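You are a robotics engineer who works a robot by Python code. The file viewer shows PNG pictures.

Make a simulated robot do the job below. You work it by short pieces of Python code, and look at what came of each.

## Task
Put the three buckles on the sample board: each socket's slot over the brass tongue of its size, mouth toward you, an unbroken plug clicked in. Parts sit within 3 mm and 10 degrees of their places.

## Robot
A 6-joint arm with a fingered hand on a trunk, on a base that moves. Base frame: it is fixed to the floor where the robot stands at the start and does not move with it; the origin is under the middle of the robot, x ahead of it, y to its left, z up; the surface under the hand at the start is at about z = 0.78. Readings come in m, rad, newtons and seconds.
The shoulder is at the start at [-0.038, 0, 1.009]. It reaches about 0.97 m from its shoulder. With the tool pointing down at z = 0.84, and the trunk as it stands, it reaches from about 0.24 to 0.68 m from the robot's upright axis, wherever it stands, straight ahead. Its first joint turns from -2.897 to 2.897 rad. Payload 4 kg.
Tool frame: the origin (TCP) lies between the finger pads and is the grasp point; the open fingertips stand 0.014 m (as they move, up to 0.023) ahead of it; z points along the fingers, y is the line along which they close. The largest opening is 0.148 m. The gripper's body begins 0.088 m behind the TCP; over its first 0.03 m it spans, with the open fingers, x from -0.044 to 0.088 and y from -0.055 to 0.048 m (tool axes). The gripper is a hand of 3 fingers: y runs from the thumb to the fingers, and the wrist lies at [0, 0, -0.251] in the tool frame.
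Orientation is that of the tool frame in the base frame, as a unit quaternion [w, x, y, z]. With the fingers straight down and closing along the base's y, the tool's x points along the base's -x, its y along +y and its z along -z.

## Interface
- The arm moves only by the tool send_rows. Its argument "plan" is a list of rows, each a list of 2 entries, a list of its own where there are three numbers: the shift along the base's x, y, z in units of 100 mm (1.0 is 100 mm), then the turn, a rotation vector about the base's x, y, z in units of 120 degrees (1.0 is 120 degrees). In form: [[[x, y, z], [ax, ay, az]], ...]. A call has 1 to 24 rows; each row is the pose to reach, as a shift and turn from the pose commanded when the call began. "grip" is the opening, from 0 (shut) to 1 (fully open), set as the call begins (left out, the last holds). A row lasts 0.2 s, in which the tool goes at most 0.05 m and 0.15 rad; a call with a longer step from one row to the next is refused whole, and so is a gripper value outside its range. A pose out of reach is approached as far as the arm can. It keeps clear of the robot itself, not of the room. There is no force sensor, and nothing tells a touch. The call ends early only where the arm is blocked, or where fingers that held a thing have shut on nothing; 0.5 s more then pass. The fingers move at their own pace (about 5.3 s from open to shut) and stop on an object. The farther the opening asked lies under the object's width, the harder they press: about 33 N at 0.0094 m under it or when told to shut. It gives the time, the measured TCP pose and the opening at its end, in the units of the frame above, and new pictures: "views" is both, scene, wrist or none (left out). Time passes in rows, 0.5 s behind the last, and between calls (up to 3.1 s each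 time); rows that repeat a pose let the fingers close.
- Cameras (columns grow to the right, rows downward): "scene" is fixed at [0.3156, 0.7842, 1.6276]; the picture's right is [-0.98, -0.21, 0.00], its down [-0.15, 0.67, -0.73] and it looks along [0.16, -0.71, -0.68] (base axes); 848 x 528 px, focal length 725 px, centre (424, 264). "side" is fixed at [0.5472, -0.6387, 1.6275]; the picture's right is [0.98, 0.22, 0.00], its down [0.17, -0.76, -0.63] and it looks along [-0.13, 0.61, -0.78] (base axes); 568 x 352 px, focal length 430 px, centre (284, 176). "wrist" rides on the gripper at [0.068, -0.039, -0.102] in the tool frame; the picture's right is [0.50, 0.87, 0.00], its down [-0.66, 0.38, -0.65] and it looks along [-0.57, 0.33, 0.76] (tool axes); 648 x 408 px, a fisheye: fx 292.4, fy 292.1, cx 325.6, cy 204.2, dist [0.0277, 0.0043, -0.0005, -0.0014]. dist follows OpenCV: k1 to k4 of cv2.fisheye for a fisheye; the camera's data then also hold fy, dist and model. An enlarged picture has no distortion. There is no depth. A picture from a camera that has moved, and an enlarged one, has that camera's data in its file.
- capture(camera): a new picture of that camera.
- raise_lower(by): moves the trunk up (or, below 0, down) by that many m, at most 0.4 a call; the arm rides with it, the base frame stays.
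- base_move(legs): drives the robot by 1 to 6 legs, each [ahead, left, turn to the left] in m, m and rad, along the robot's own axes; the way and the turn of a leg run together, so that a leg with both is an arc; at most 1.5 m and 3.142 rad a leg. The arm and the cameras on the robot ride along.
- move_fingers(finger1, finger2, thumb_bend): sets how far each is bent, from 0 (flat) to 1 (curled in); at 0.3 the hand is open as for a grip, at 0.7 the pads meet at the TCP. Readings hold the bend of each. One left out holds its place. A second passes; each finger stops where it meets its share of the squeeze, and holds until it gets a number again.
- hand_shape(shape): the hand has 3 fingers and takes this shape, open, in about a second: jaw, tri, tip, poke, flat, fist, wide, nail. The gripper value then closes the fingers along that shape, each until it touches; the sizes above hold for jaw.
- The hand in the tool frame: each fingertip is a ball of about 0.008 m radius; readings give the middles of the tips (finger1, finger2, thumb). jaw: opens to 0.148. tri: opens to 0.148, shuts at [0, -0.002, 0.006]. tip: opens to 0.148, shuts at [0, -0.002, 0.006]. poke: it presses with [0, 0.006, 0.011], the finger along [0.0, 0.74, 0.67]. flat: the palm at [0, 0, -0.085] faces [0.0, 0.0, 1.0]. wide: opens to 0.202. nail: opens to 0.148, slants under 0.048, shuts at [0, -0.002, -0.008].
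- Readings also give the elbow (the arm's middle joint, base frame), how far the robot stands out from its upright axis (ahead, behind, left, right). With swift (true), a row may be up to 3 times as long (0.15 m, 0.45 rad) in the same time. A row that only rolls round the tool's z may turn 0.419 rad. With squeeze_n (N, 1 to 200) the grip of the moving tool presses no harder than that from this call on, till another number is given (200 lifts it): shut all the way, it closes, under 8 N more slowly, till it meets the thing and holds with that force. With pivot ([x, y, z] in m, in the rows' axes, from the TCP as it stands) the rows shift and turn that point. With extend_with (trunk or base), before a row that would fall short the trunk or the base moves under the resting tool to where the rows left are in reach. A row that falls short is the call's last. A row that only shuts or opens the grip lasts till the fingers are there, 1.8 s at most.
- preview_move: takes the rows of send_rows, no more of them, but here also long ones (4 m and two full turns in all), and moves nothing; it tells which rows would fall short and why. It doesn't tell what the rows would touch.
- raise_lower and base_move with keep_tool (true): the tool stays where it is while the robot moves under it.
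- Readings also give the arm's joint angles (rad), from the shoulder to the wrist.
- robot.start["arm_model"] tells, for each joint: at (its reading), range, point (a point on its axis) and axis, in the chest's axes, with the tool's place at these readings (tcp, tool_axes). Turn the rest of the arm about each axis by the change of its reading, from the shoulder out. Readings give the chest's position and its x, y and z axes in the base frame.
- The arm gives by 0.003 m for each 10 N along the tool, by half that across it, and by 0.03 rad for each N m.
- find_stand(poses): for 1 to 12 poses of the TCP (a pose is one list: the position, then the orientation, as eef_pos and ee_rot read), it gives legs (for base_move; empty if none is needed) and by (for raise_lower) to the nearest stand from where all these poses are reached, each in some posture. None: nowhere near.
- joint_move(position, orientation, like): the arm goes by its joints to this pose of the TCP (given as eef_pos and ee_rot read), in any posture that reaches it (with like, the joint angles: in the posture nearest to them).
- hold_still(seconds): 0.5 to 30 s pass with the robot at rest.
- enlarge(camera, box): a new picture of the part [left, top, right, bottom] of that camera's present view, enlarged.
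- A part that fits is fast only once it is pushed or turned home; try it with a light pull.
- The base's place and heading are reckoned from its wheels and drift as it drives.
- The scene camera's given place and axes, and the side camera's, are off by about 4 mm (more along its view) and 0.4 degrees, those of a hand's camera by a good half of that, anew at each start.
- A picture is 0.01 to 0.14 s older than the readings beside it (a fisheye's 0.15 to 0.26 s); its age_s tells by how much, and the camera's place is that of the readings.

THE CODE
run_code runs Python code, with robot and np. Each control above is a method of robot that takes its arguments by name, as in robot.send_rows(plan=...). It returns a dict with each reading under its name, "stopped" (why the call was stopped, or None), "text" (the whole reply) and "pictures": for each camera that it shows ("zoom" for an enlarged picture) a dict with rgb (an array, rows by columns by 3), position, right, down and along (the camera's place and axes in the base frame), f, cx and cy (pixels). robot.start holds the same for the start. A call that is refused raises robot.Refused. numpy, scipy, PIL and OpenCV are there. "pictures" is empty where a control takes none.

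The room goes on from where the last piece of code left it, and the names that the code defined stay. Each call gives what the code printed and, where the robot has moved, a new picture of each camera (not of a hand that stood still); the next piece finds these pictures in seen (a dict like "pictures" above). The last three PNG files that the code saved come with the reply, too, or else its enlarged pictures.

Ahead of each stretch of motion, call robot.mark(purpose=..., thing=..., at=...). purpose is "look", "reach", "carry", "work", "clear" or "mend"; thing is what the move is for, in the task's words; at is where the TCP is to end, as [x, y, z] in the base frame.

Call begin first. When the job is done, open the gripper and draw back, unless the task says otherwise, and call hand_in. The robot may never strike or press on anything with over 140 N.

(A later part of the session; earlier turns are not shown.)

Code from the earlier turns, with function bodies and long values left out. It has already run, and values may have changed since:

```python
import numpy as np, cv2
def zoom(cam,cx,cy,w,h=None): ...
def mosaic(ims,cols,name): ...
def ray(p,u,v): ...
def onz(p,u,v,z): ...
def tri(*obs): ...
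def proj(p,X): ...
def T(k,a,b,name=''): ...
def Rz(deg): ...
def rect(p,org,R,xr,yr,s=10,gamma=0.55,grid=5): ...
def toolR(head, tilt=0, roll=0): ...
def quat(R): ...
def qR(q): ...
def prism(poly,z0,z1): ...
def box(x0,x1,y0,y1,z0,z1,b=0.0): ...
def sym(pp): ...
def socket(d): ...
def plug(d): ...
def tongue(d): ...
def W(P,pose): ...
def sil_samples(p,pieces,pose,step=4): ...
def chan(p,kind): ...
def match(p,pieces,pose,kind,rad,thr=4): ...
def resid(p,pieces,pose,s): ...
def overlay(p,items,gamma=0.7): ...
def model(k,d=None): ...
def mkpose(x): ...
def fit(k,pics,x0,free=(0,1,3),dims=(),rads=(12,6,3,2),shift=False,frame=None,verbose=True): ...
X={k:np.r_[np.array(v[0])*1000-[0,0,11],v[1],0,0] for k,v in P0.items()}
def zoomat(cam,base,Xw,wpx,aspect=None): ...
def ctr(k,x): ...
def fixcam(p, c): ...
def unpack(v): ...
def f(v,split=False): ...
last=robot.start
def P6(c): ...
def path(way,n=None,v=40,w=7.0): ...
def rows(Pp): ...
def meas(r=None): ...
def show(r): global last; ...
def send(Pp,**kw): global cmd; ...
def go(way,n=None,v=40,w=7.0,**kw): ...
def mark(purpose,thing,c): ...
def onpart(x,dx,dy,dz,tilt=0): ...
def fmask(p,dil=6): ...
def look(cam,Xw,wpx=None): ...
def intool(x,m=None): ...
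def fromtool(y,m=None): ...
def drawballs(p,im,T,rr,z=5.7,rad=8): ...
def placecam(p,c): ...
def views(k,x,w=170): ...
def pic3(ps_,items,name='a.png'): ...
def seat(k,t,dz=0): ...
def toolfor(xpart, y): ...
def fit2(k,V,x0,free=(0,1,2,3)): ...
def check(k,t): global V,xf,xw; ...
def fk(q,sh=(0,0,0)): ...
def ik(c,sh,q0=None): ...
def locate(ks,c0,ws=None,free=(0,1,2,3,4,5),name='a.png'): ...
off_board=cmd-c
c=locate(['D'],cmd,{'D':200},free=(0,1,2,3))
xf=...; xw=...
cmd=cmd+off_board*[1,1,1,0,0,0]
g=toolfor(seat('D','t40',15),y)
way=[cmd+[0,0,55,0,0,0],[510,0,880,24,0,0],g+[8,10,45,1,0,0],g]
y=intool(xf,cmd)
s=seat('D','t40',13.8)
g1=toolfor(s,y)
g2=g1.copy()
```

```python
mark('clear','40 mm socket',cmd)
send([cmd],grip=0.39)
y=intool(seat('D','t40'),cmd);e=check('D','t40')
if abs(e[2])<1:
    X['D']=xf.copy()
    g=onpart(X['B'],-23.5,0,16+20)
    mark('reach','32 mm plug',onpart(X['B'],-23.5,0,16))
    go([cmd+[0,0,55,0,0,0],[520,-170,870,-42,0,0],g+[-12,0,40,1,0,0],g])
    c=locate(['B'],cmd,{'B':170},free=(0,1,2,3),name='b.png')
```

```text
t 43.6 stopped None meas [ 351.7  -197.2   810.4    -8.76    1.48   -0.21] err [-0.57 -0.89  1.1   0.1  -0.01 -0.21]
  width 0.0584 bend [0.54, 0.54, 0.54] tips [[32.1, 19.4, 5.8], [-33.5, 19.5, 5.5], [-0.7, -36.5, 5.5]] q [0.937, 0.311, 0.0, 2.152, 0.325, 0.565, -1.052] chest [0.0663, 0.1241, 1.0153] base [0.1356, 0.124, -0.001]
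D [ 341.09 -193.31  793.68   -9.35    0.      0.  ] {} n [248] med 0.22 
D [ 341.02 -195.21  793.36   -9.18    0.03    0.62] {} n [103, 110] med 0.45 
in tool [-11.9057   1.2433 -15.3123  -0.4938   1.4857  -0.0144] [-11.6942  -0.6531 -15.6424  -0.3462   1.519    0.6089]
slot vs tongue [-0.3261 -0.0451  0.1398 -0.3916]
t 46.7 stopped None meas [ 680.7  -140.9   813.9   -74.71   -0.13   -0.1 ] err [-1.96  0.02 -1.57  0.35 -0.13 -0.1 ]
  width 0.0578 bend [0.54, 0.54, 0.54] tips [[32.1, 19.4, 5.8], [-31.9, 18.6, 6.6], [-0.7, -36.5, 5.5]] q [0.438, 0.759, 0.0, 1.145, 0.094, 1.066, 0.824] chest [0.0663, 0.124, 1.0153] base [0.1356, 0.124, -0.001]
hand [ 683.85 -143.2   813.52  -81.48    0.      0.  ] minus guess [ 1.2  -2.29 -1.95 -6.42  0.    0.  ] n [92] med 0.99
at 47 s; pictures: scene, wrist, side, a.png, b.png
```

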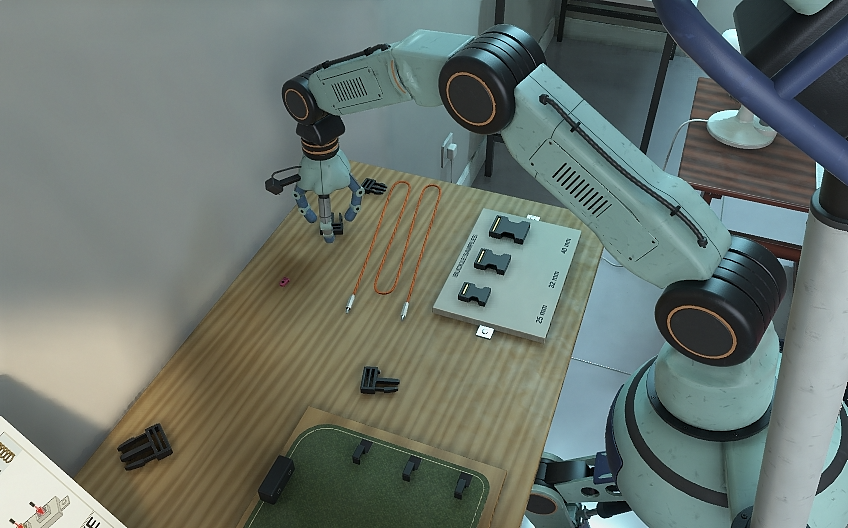

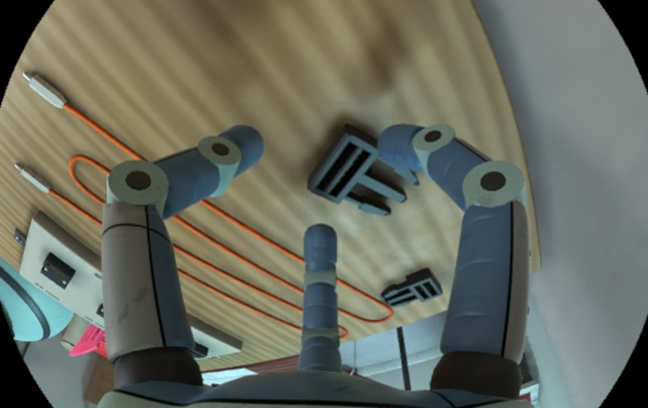

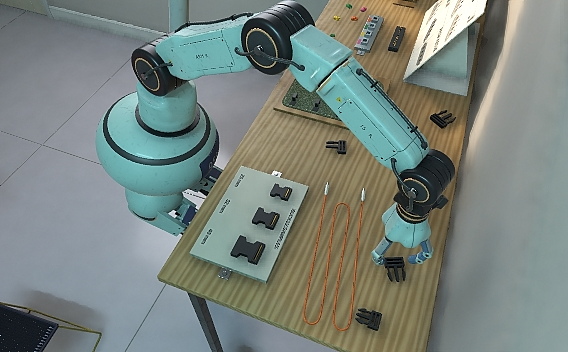

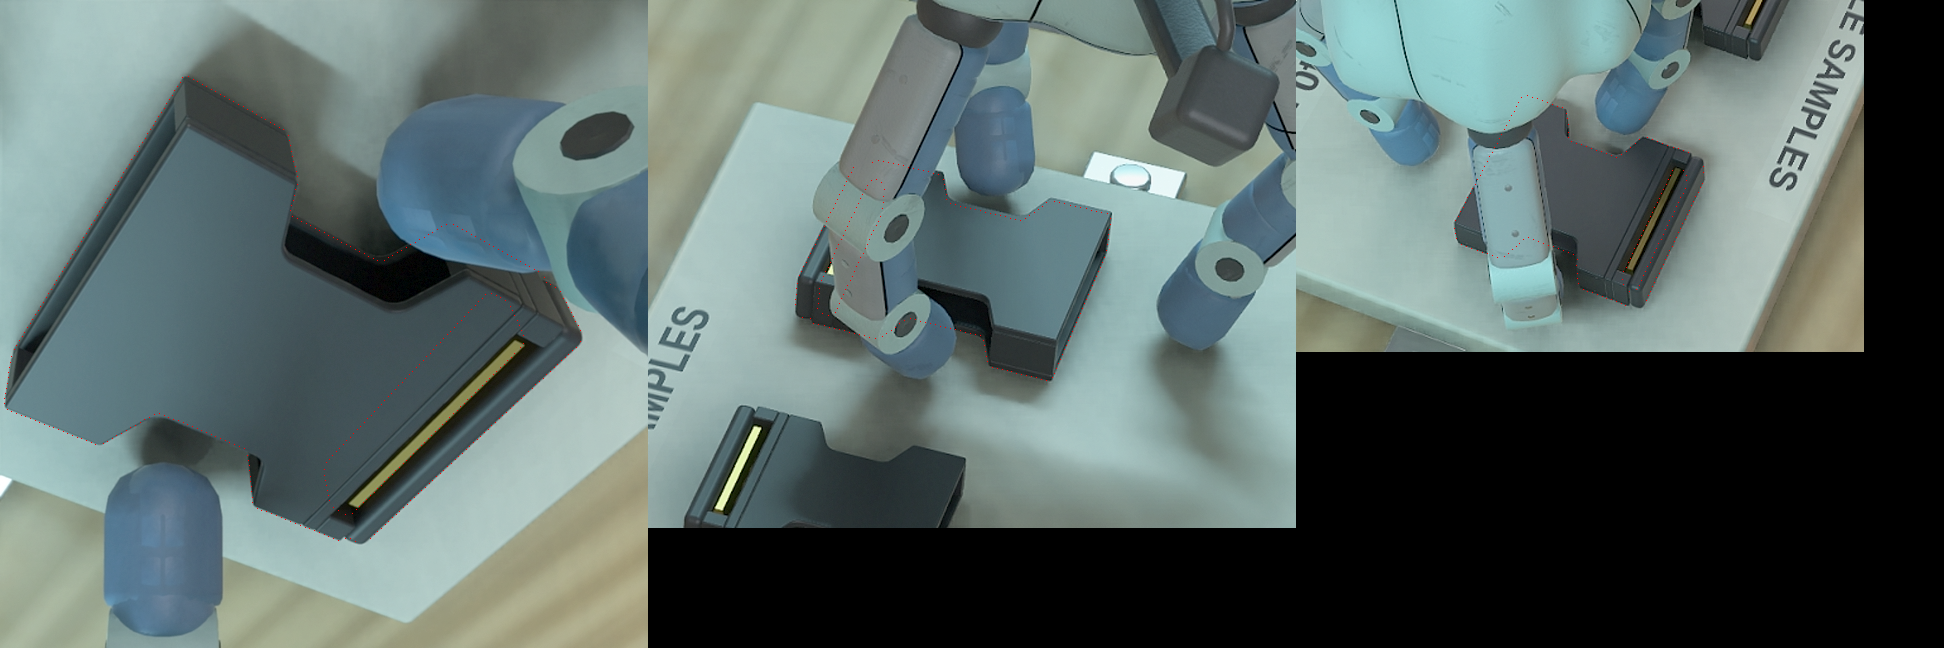

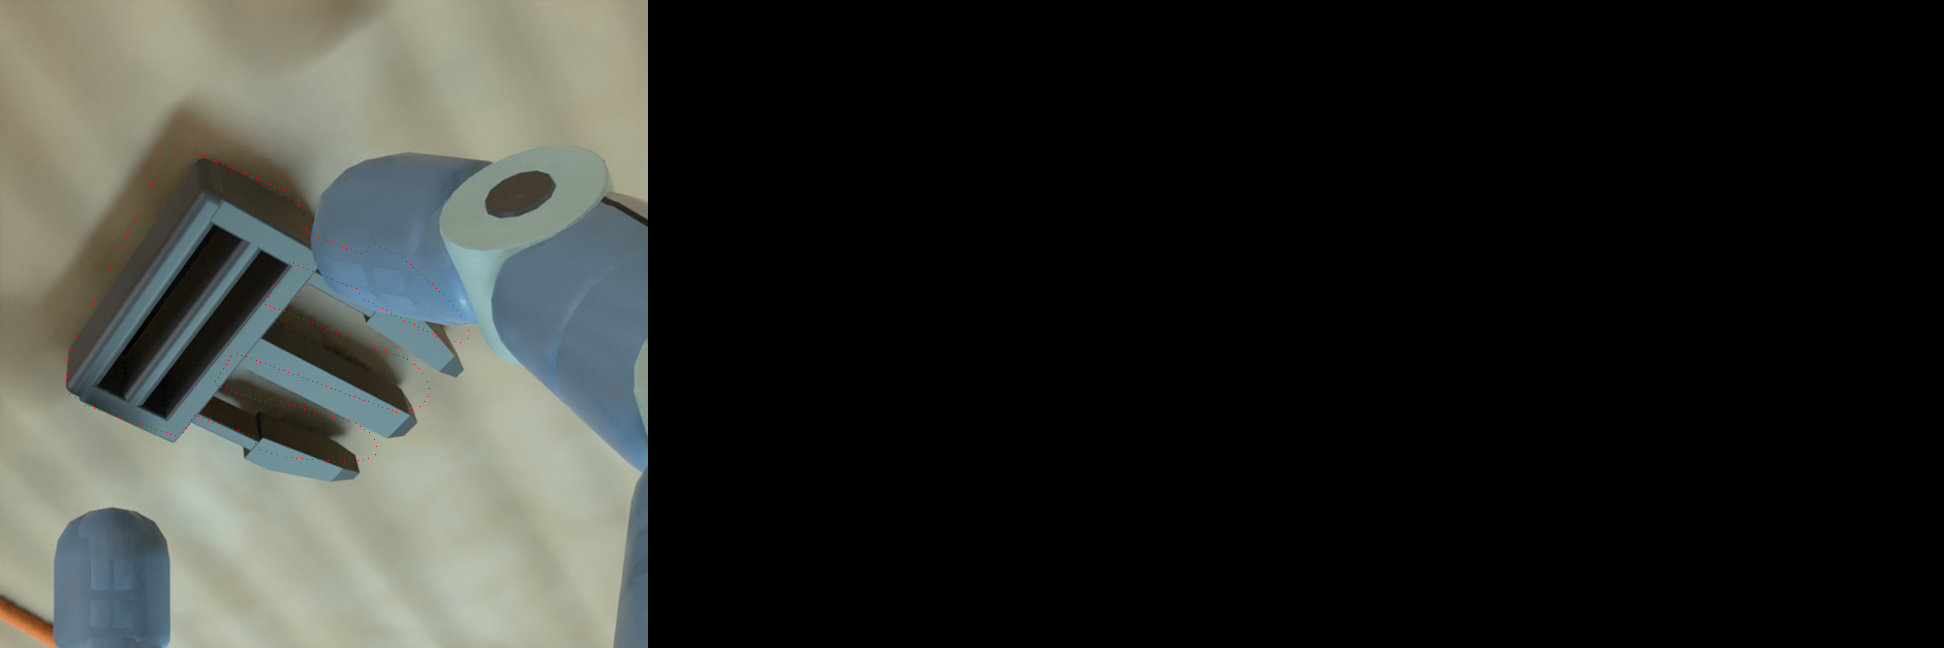

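```python
MODE='wood'
def chan(p,kind):
    key='_c'+kind+MODE
    if key not in p:
        im=p['rgb'].astype(np.float32)
        c=im[...,2]-0.6*im[...,0] if kind=='t' else (2.0*im[...,0]-1.6*im[...,2]) if MODE=='wood' else 0.5*(im[...,0]+im[...,1])
        p[key]=cv2.GaussianBlur(c,(0,0),0.8)
    return p[key]
c=locate(['B'],cmd,{'B':170},free=(0,1,2,3),name='a.png')
c2=locate(['B','A'],c,{'B':150,'A':80},free=(0,1,2,3,4,5),name='b.png')
```

```text
hand [ 682.57 -141.45  813.91  -74.61    0.      0.  ] minus guess [-0.09 -0.53 -1.57  0.45  0.    0.  ] n [215] med 0.27
hand [ 682.45 -141.37  813.74  -74.41    0.26   -0.01] minus guess [-0.11  0.07 -0.16  0.2   0.26 -0.01] n [298, 127] med 0.6
at 47 s; pictures: a.png, b.png
```

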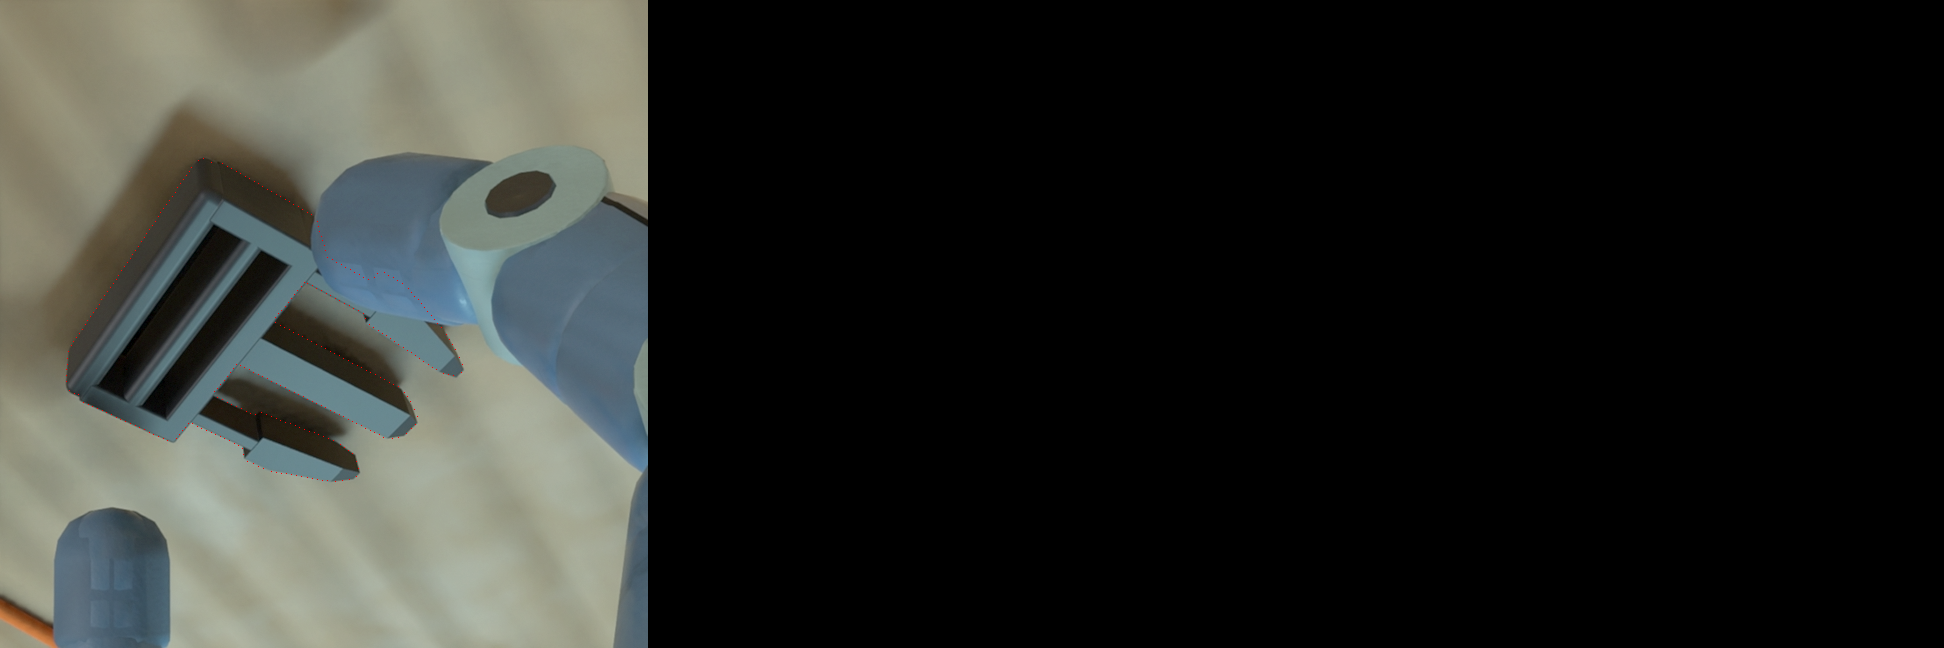

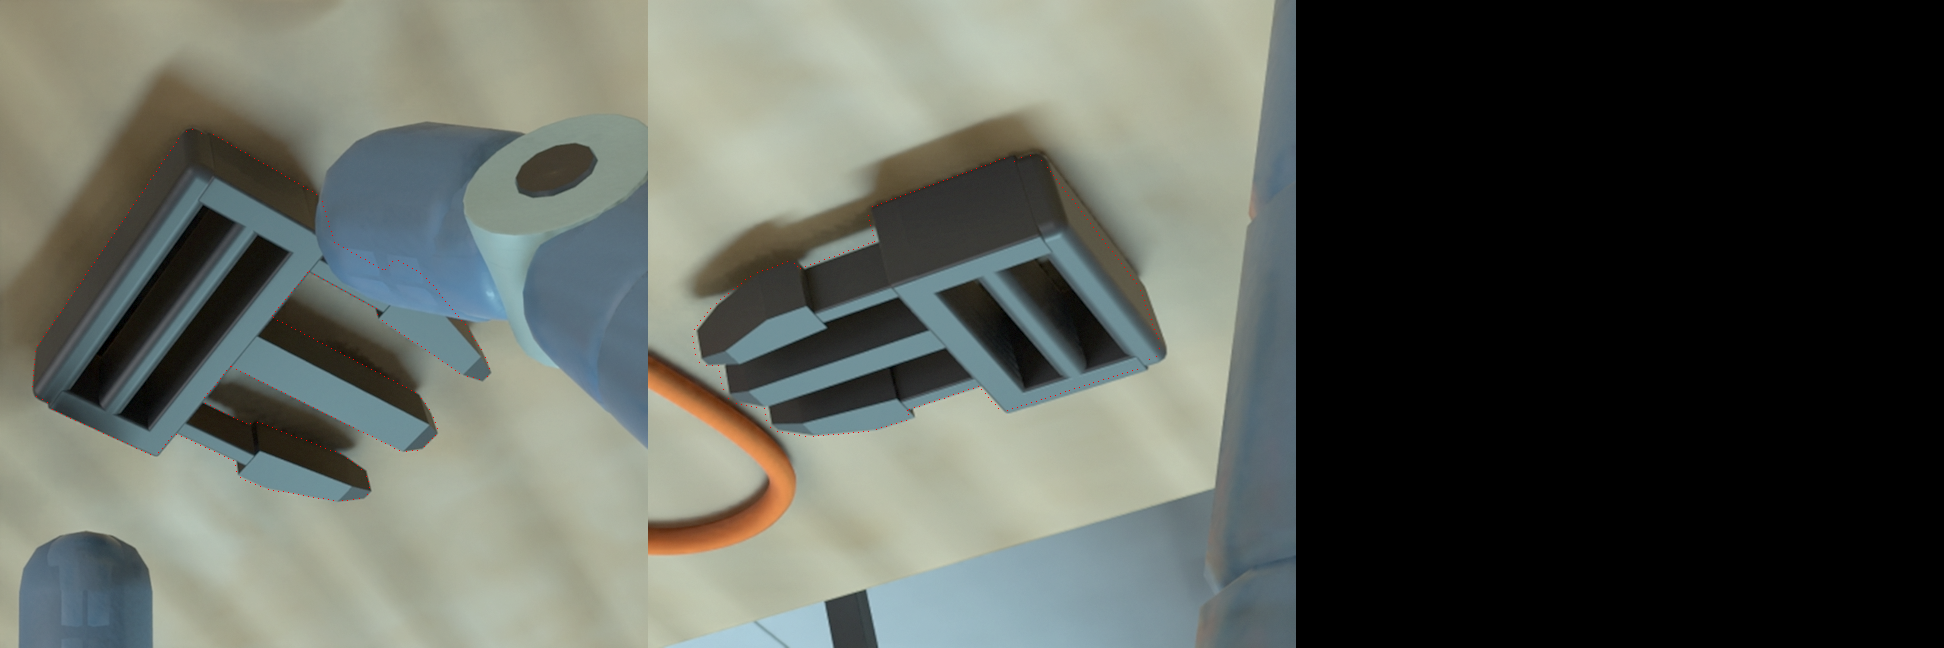

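```python
off_board=cmd-c;cmd=c.copy()
r=robot.move_fingers(thumb_bend=0.712);show(r)
```

```text
t 48.0 stopped None meas [ 680.5  -140.9   814.3   -74.6    -0.13   -0.1 ] err [-2.07  0.55  0.39  0.02 -0.13 -0.1 ]
  width 0.0297 bend [0.54, 0.54, 0.69] tips [[32.1, 19.4, 5.8], [-31.9, 18.6, 6.6], [-0.9, -11.3, 6.7]] q [0.44, 0.757, 0.0, 1.148, 0.094, 1.065, 0.822] chest [0.0663, 0.1241, 1.0153] base [0.1356, 0.124, -0.001]
at 48 s; pictures: scene, wrist, side
```

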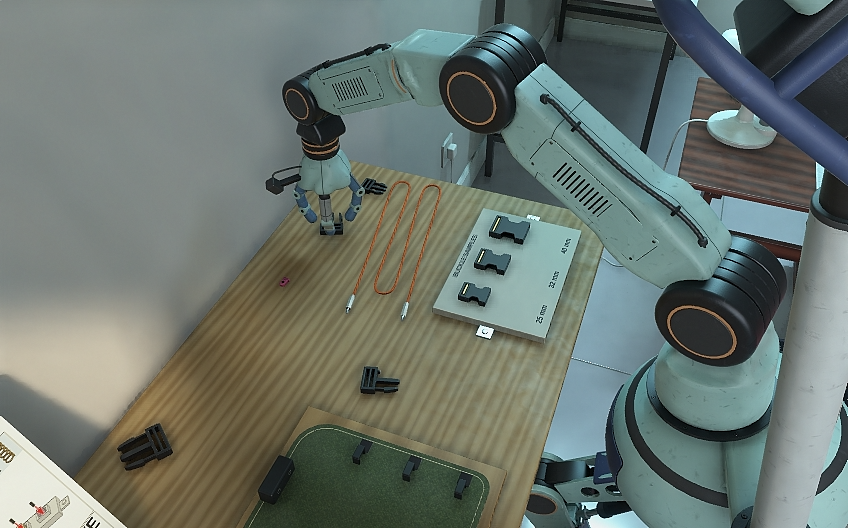

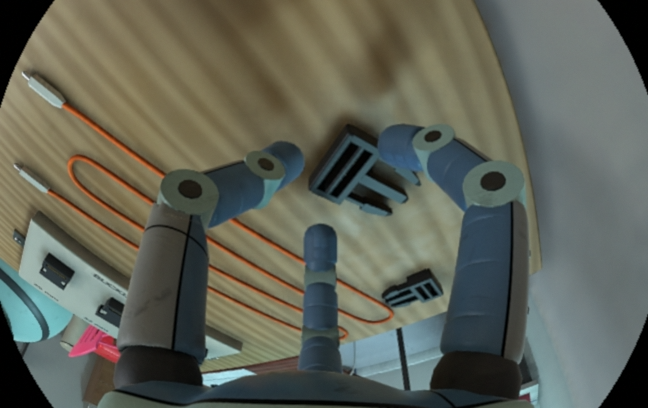

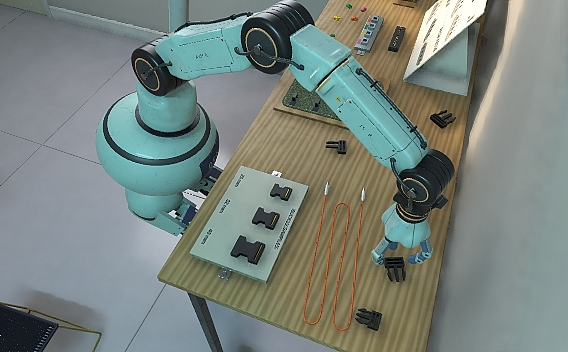

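```python
print(robot.preview_move(plan=[[[0,0,0],[0,0,0]]])['text'])
T=P6(cmd);cc=W(np.array([[0,0,6.]]),T)[0]
V=[placecam(look('wrist',cc,200),cmd),look('scene',cc),look('side',cc)]
mosaic([drawballs(p,overlay(p,[]),T,[37.5,37.5,8])[:,s:s+648] for p,s in zip(V,(0,100,0))],3,'a.png')
```

```text
every row is in reach
fingertips at the last pose, as now bent (base frame): [[0.718, -0.152, 0.81], [0.655, -0.168, 0.81], [0.679, -0.13, 0.809]]
at 48 s; pictures: scene, wrist, side, a.png
```

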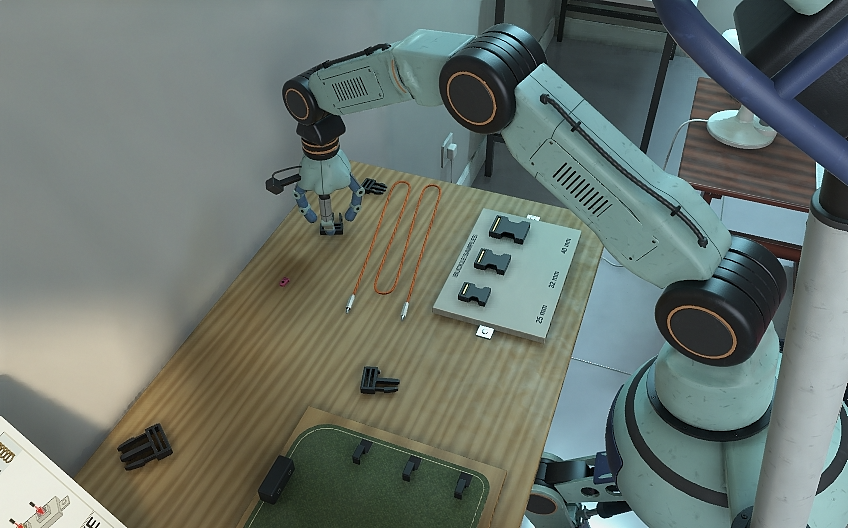

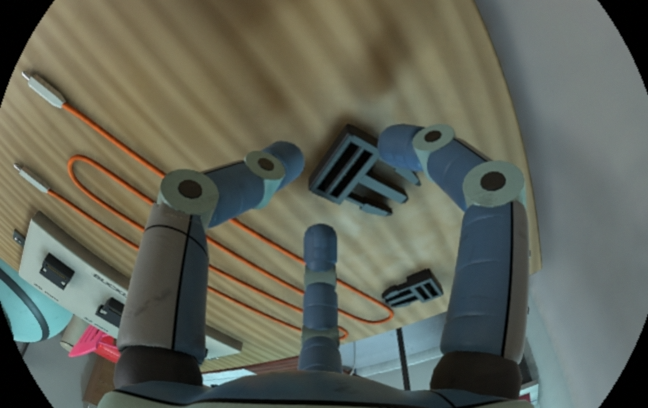

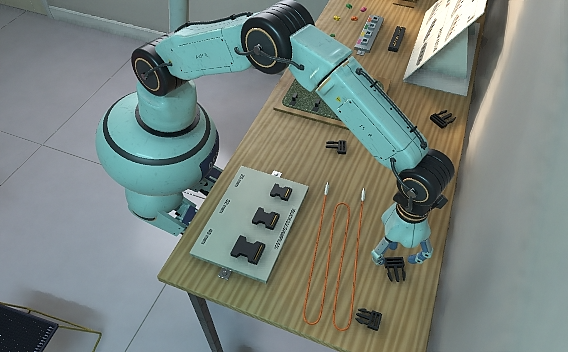

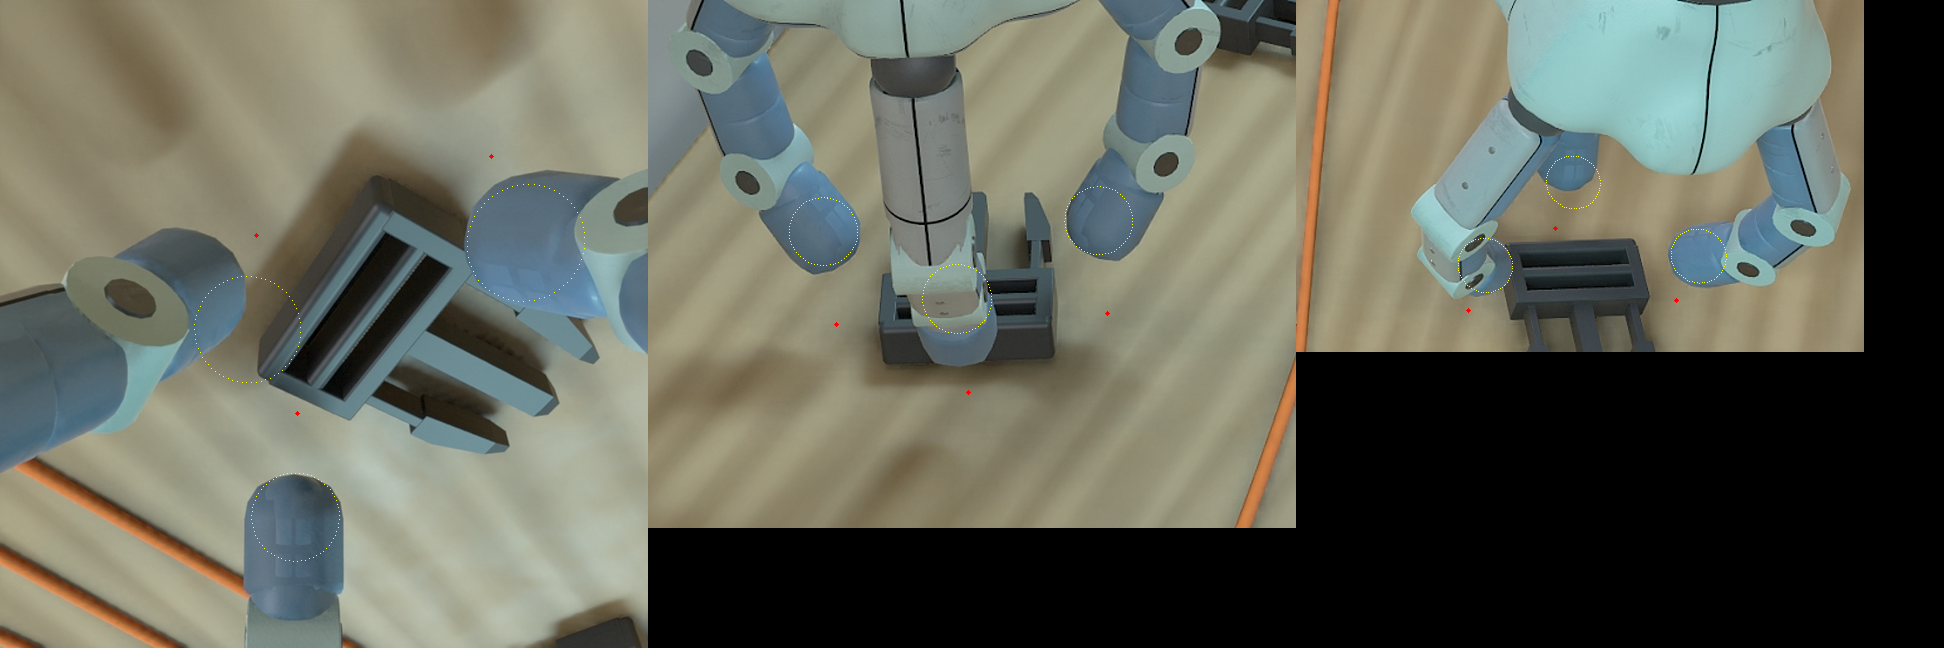

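```python
g=onpart(X['B'],-25.0,0,17.5)
go([g],4)
c=locate(['B'],cmd,{'B':190},free=(0,1,2,3),name='b.png')
T=P6(c);cc=W(np.array([[0,8,6.]]),T)[0]
V=[placecam(look('wrist',cc,200),c),look('scene',cc),look('side',cc)]
mosaic([drawballs(p,overlay(p,[]),T,[37.5,37.5,-last['fingertips'][2][1]*1000])[:,s:s+648] for p,s in zip(V,(0,100,0))],3,'a.png')
```

```text
t 49.1 stopped None meas [ 681.7  -140.1   798.6   -75.07   -0.13   -0.1 ] err [-0.57 -0.63  1.63 -0.01 -0.13 -0.1 ]
  width 0.0253 bend [0.54, 0.54, 0.7] tips [[32.1, 19.4, 5.8], [-31.9, 18.6, 6.6], [-1.0, -5.7, 5.1]] q [0.435, 0.778, 0.0, 1.155, 0.096, 1.037, 0.833] chest [0.0663, 0.1241, 1.0153] base [0.1356, 0.124, -0.001]
hand [ 682.63 -139.51  798.8   -75.1     0.      0.  ] minus guess [ 0.36 -0.04  1.83 -0.03  0.    0.  ] n [173] med 0.26
at 49 s; pictures: scene, wrist, side, b.png, a.png
```

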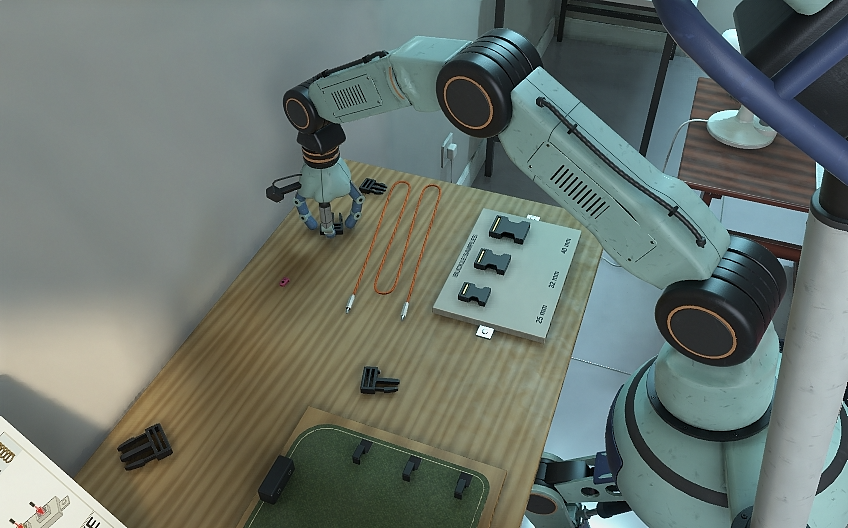

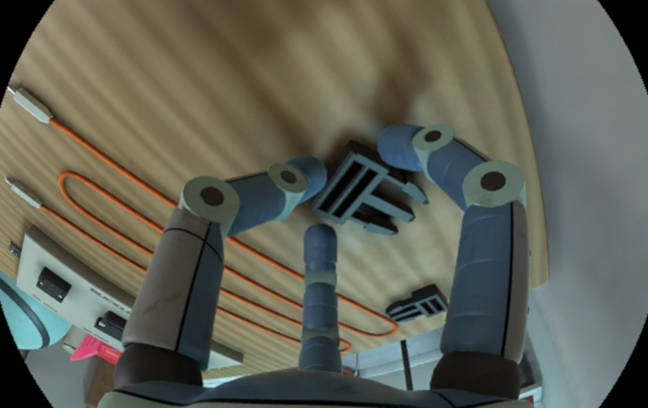

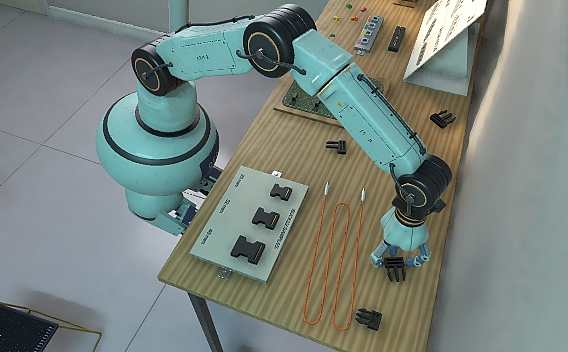

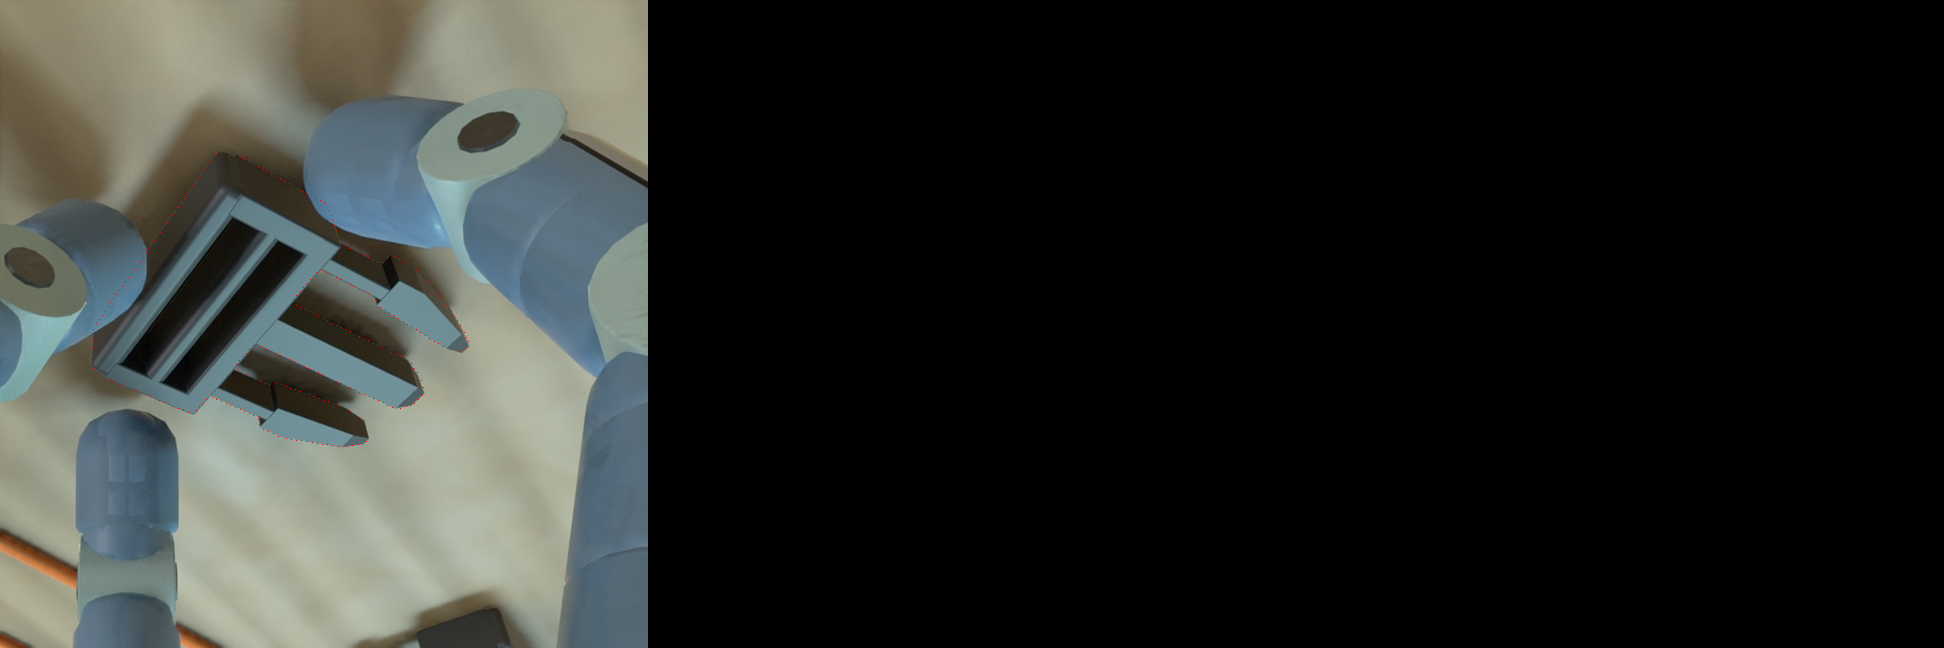

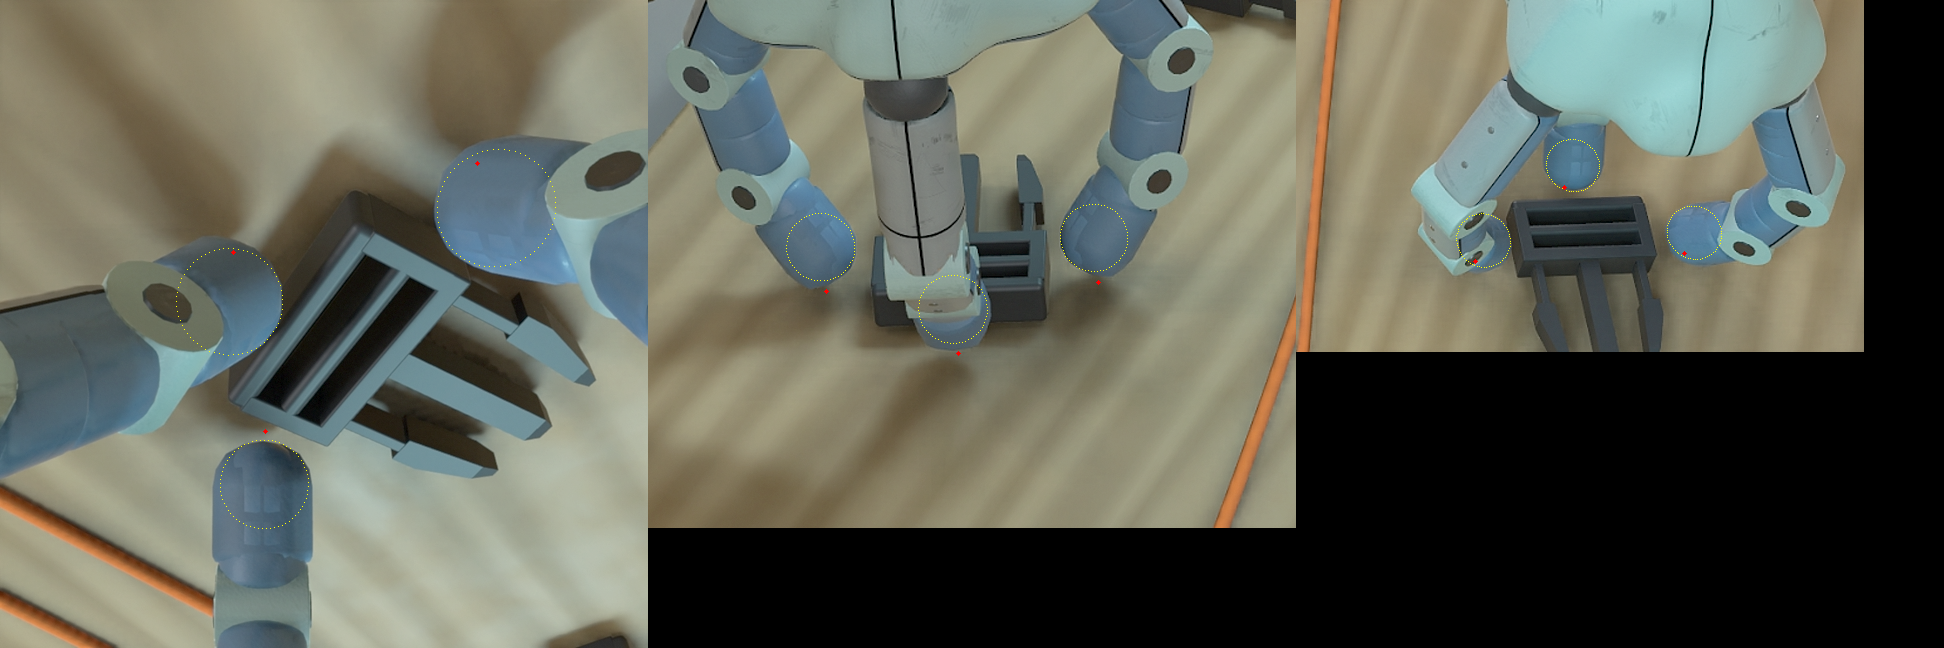

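```python
off_board=off_board+cmd-c;cmd=c.copy()
g=onpart(X['B'],-23.1,0,15.9)
send([(cmd+g)/2,g],squeeze_n=24)
c=locate(['B'],cmd,{'B':190},free=(0,1,2,3),name='b.png')
def held(k,x0,w=200):
    global V,xw,xf,y
    V=views(k,x0,w)
    xf=fit2(k,V[1:],x0,(0,1,2,3,4,5));xw=fit2(k,V[:1],xf,(0,1,2,3,4,5));y=intool(xw,cmd);print('in tool: wrist',y,'fixed',intool(xf,cmd))
    pic3(V,[[(model(k),mkpose(xw))],[(model(k),mkpose(xf))]])
if abs(c-g)[:3].max()<0.9:
    r=robot.move_fingers(finger1=0.66,finger2=0.66);show(r)
    held('B',X['B'])
```

```text
t 49.7 stopped None meas [ 681.5  -142.3   795.7   -75.07   -0.11    0.01] err [-1.26 -1.    0.33 -0.01 -0.11  0.01]
  width 0.025 bend [0.54, 0.54, 0.7] tips [[32.7, 19.0, 6.2], [-31.9, 18.6, 6.6], [-1.0, -5.7, 5.1]] q [0.436, 0.787, 0.0, 1.15, 0.096, 1.033, 0.831] chest [0.0663, 0.1241, 1.0153] base [0.1356, 0.124, -0.001]
hand [ 682.8  -140.88  795.04  -75.1     0.      0.  ] minus guess [ 0.04  0.43 -0.34 -0.04  0.    0.  ] n [205] med 0.49
t 50.8 stopped None meas [ 682.4  -142.7   799.5   -75.07    0.3    -0.39] err [-0.36 -1.4   4.13 -0.01  0.3  -0.39]
  width 0.0208 bend [0.56, 0.57, 0.7] tips [[28.3, 14.9, 9.7], [-25.8, 14.7, 11.0], [-1.0, -5.7, 5.1]] q [0.436, 0.782, 0.0, 1.145, 0.086, 1.042, 0.838] chest [0.0657, 0.1242, 1.0153] base [0.1356, 0.124, -0.001]
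B [ 688.95 -163.43  779.48  -75.89   -0.35   -0.08] {} n [93, 176] med 0.26 
B [ 689.67 -161.9   776.37  -75.63   -0.06    0.69] {} n [143] med 0.25 
in tool: wrist [ 21.6821   1.3661 -19.      -0.568   -0.0605   0.6864] fixed [ 22.9788   0.2766 -15.8966  -0.8266  -0.3516  -0.0801]
at 51 s; pictures: scene, wrist, side, b.png, a.png
```

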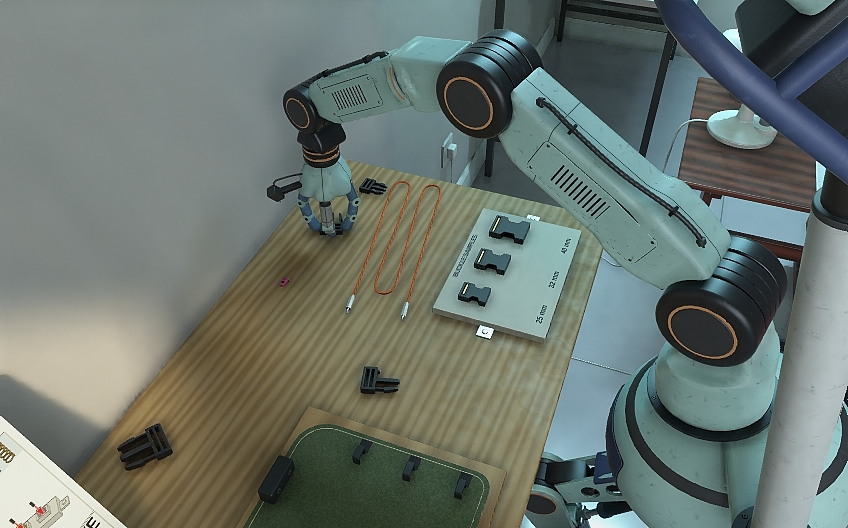

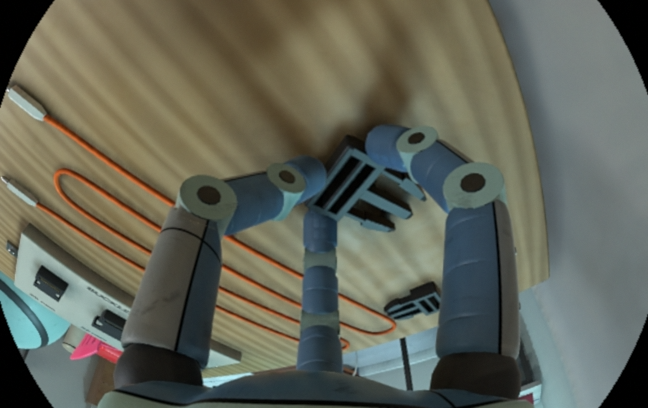

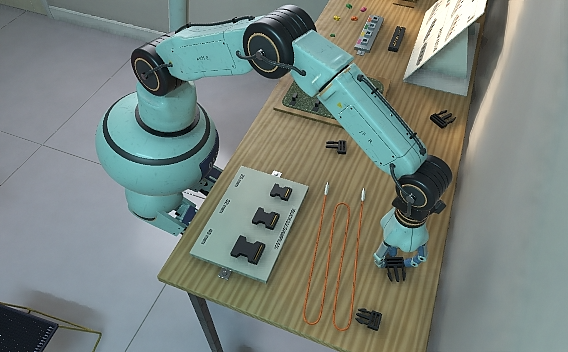

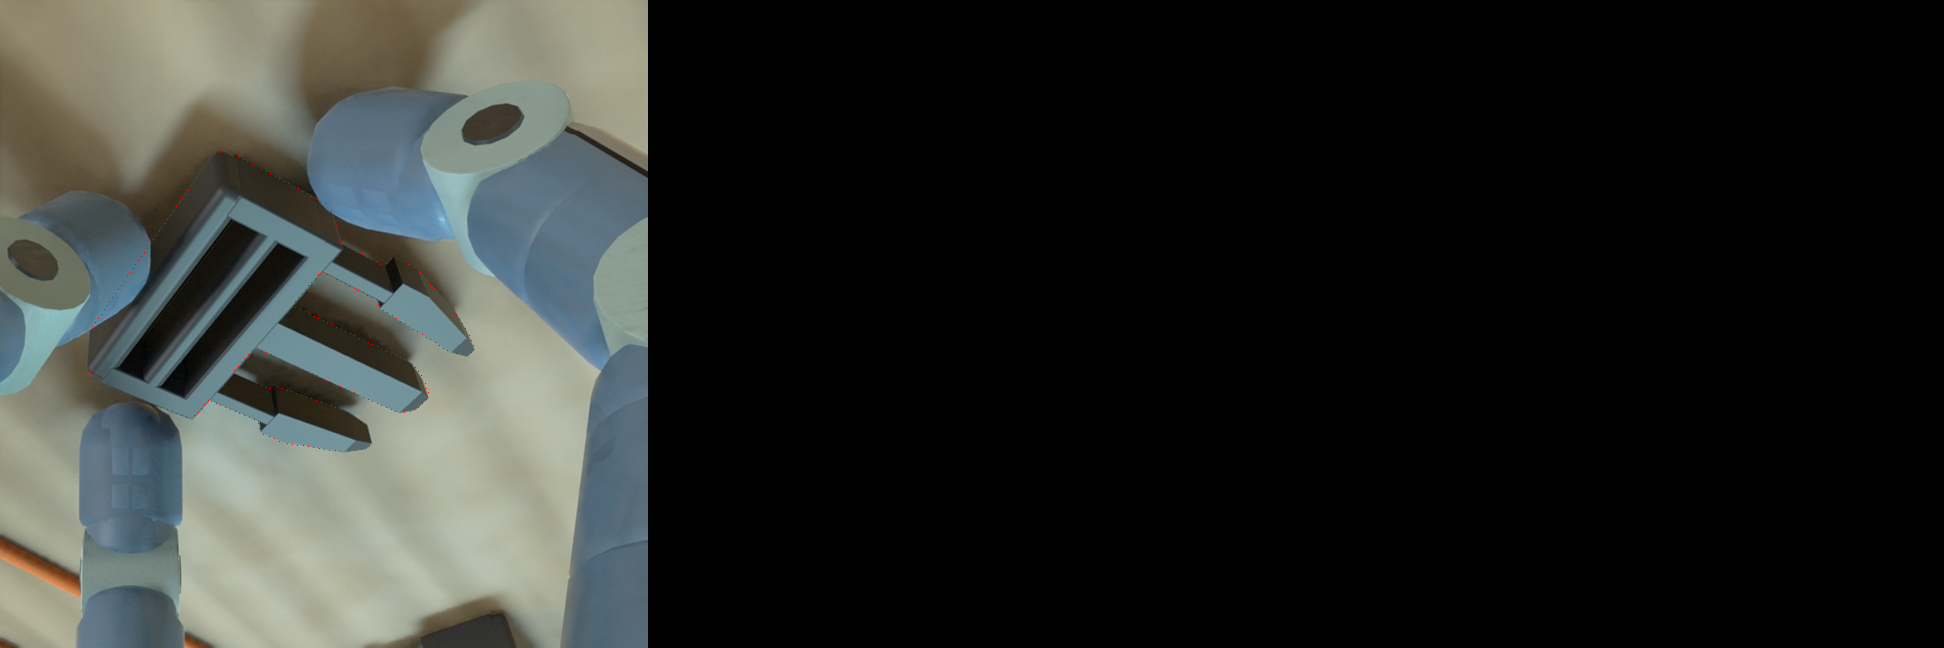

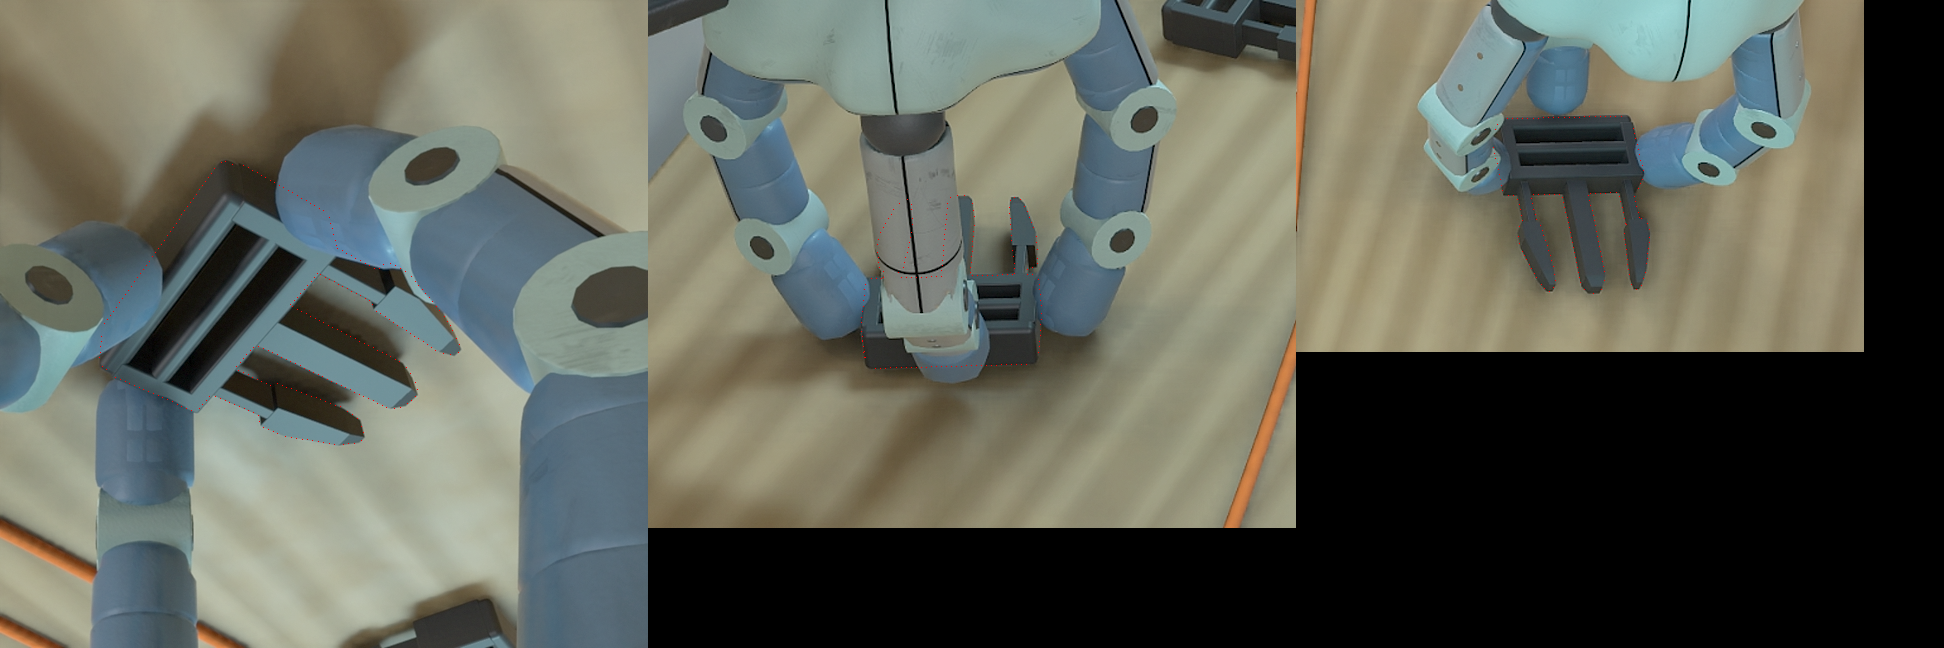

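```python
mark('carry','32 mm plug',onpart(X['C'],-60,0,20))
go([cmd+[0,0,25,0,0,0],cmd+[-5,0,42,2,0,0]],5)
held('B',fromtool(y,cmd))
```

```text
t 52.2 stopped None meas [ 677.6  -142.2   838.    -73.45    0.11   -0.02] err [-0.16 -0.9   0.63 -0.39  0.11 -0.02]
  width 0.021 bend [0.56, 0.57, 0.7] tips [[29.7, 13.9, 9.3], [-23.9, 12.3, 13.1], [0.6, -5.7, 3.3]] q [0.447, 0.717, 0.0, 1.155, 0.093, 1.093, 0.798] chest [0.0663, 0.1241, 1.0153] base [0.1356, 0.124, -0.001]
B [ 687.74 -161.34  816.5   -74.23   -2.      4.09] {} n [121, 179] med 0.24 
B [ 687.14 -160.41  816.73  -73.72   -1.57    3.77] {} n [230] med 0.24 
in tool: wrist [ 21.015    3.4112 -20.6462  -0.658   -1.5664   3.7735] fixed [ 22.0726   3.7128 -20.8769  -1.165   -1.9958   4.0927]
at 52 s; pictures: scene, wrist, side, a.png
```

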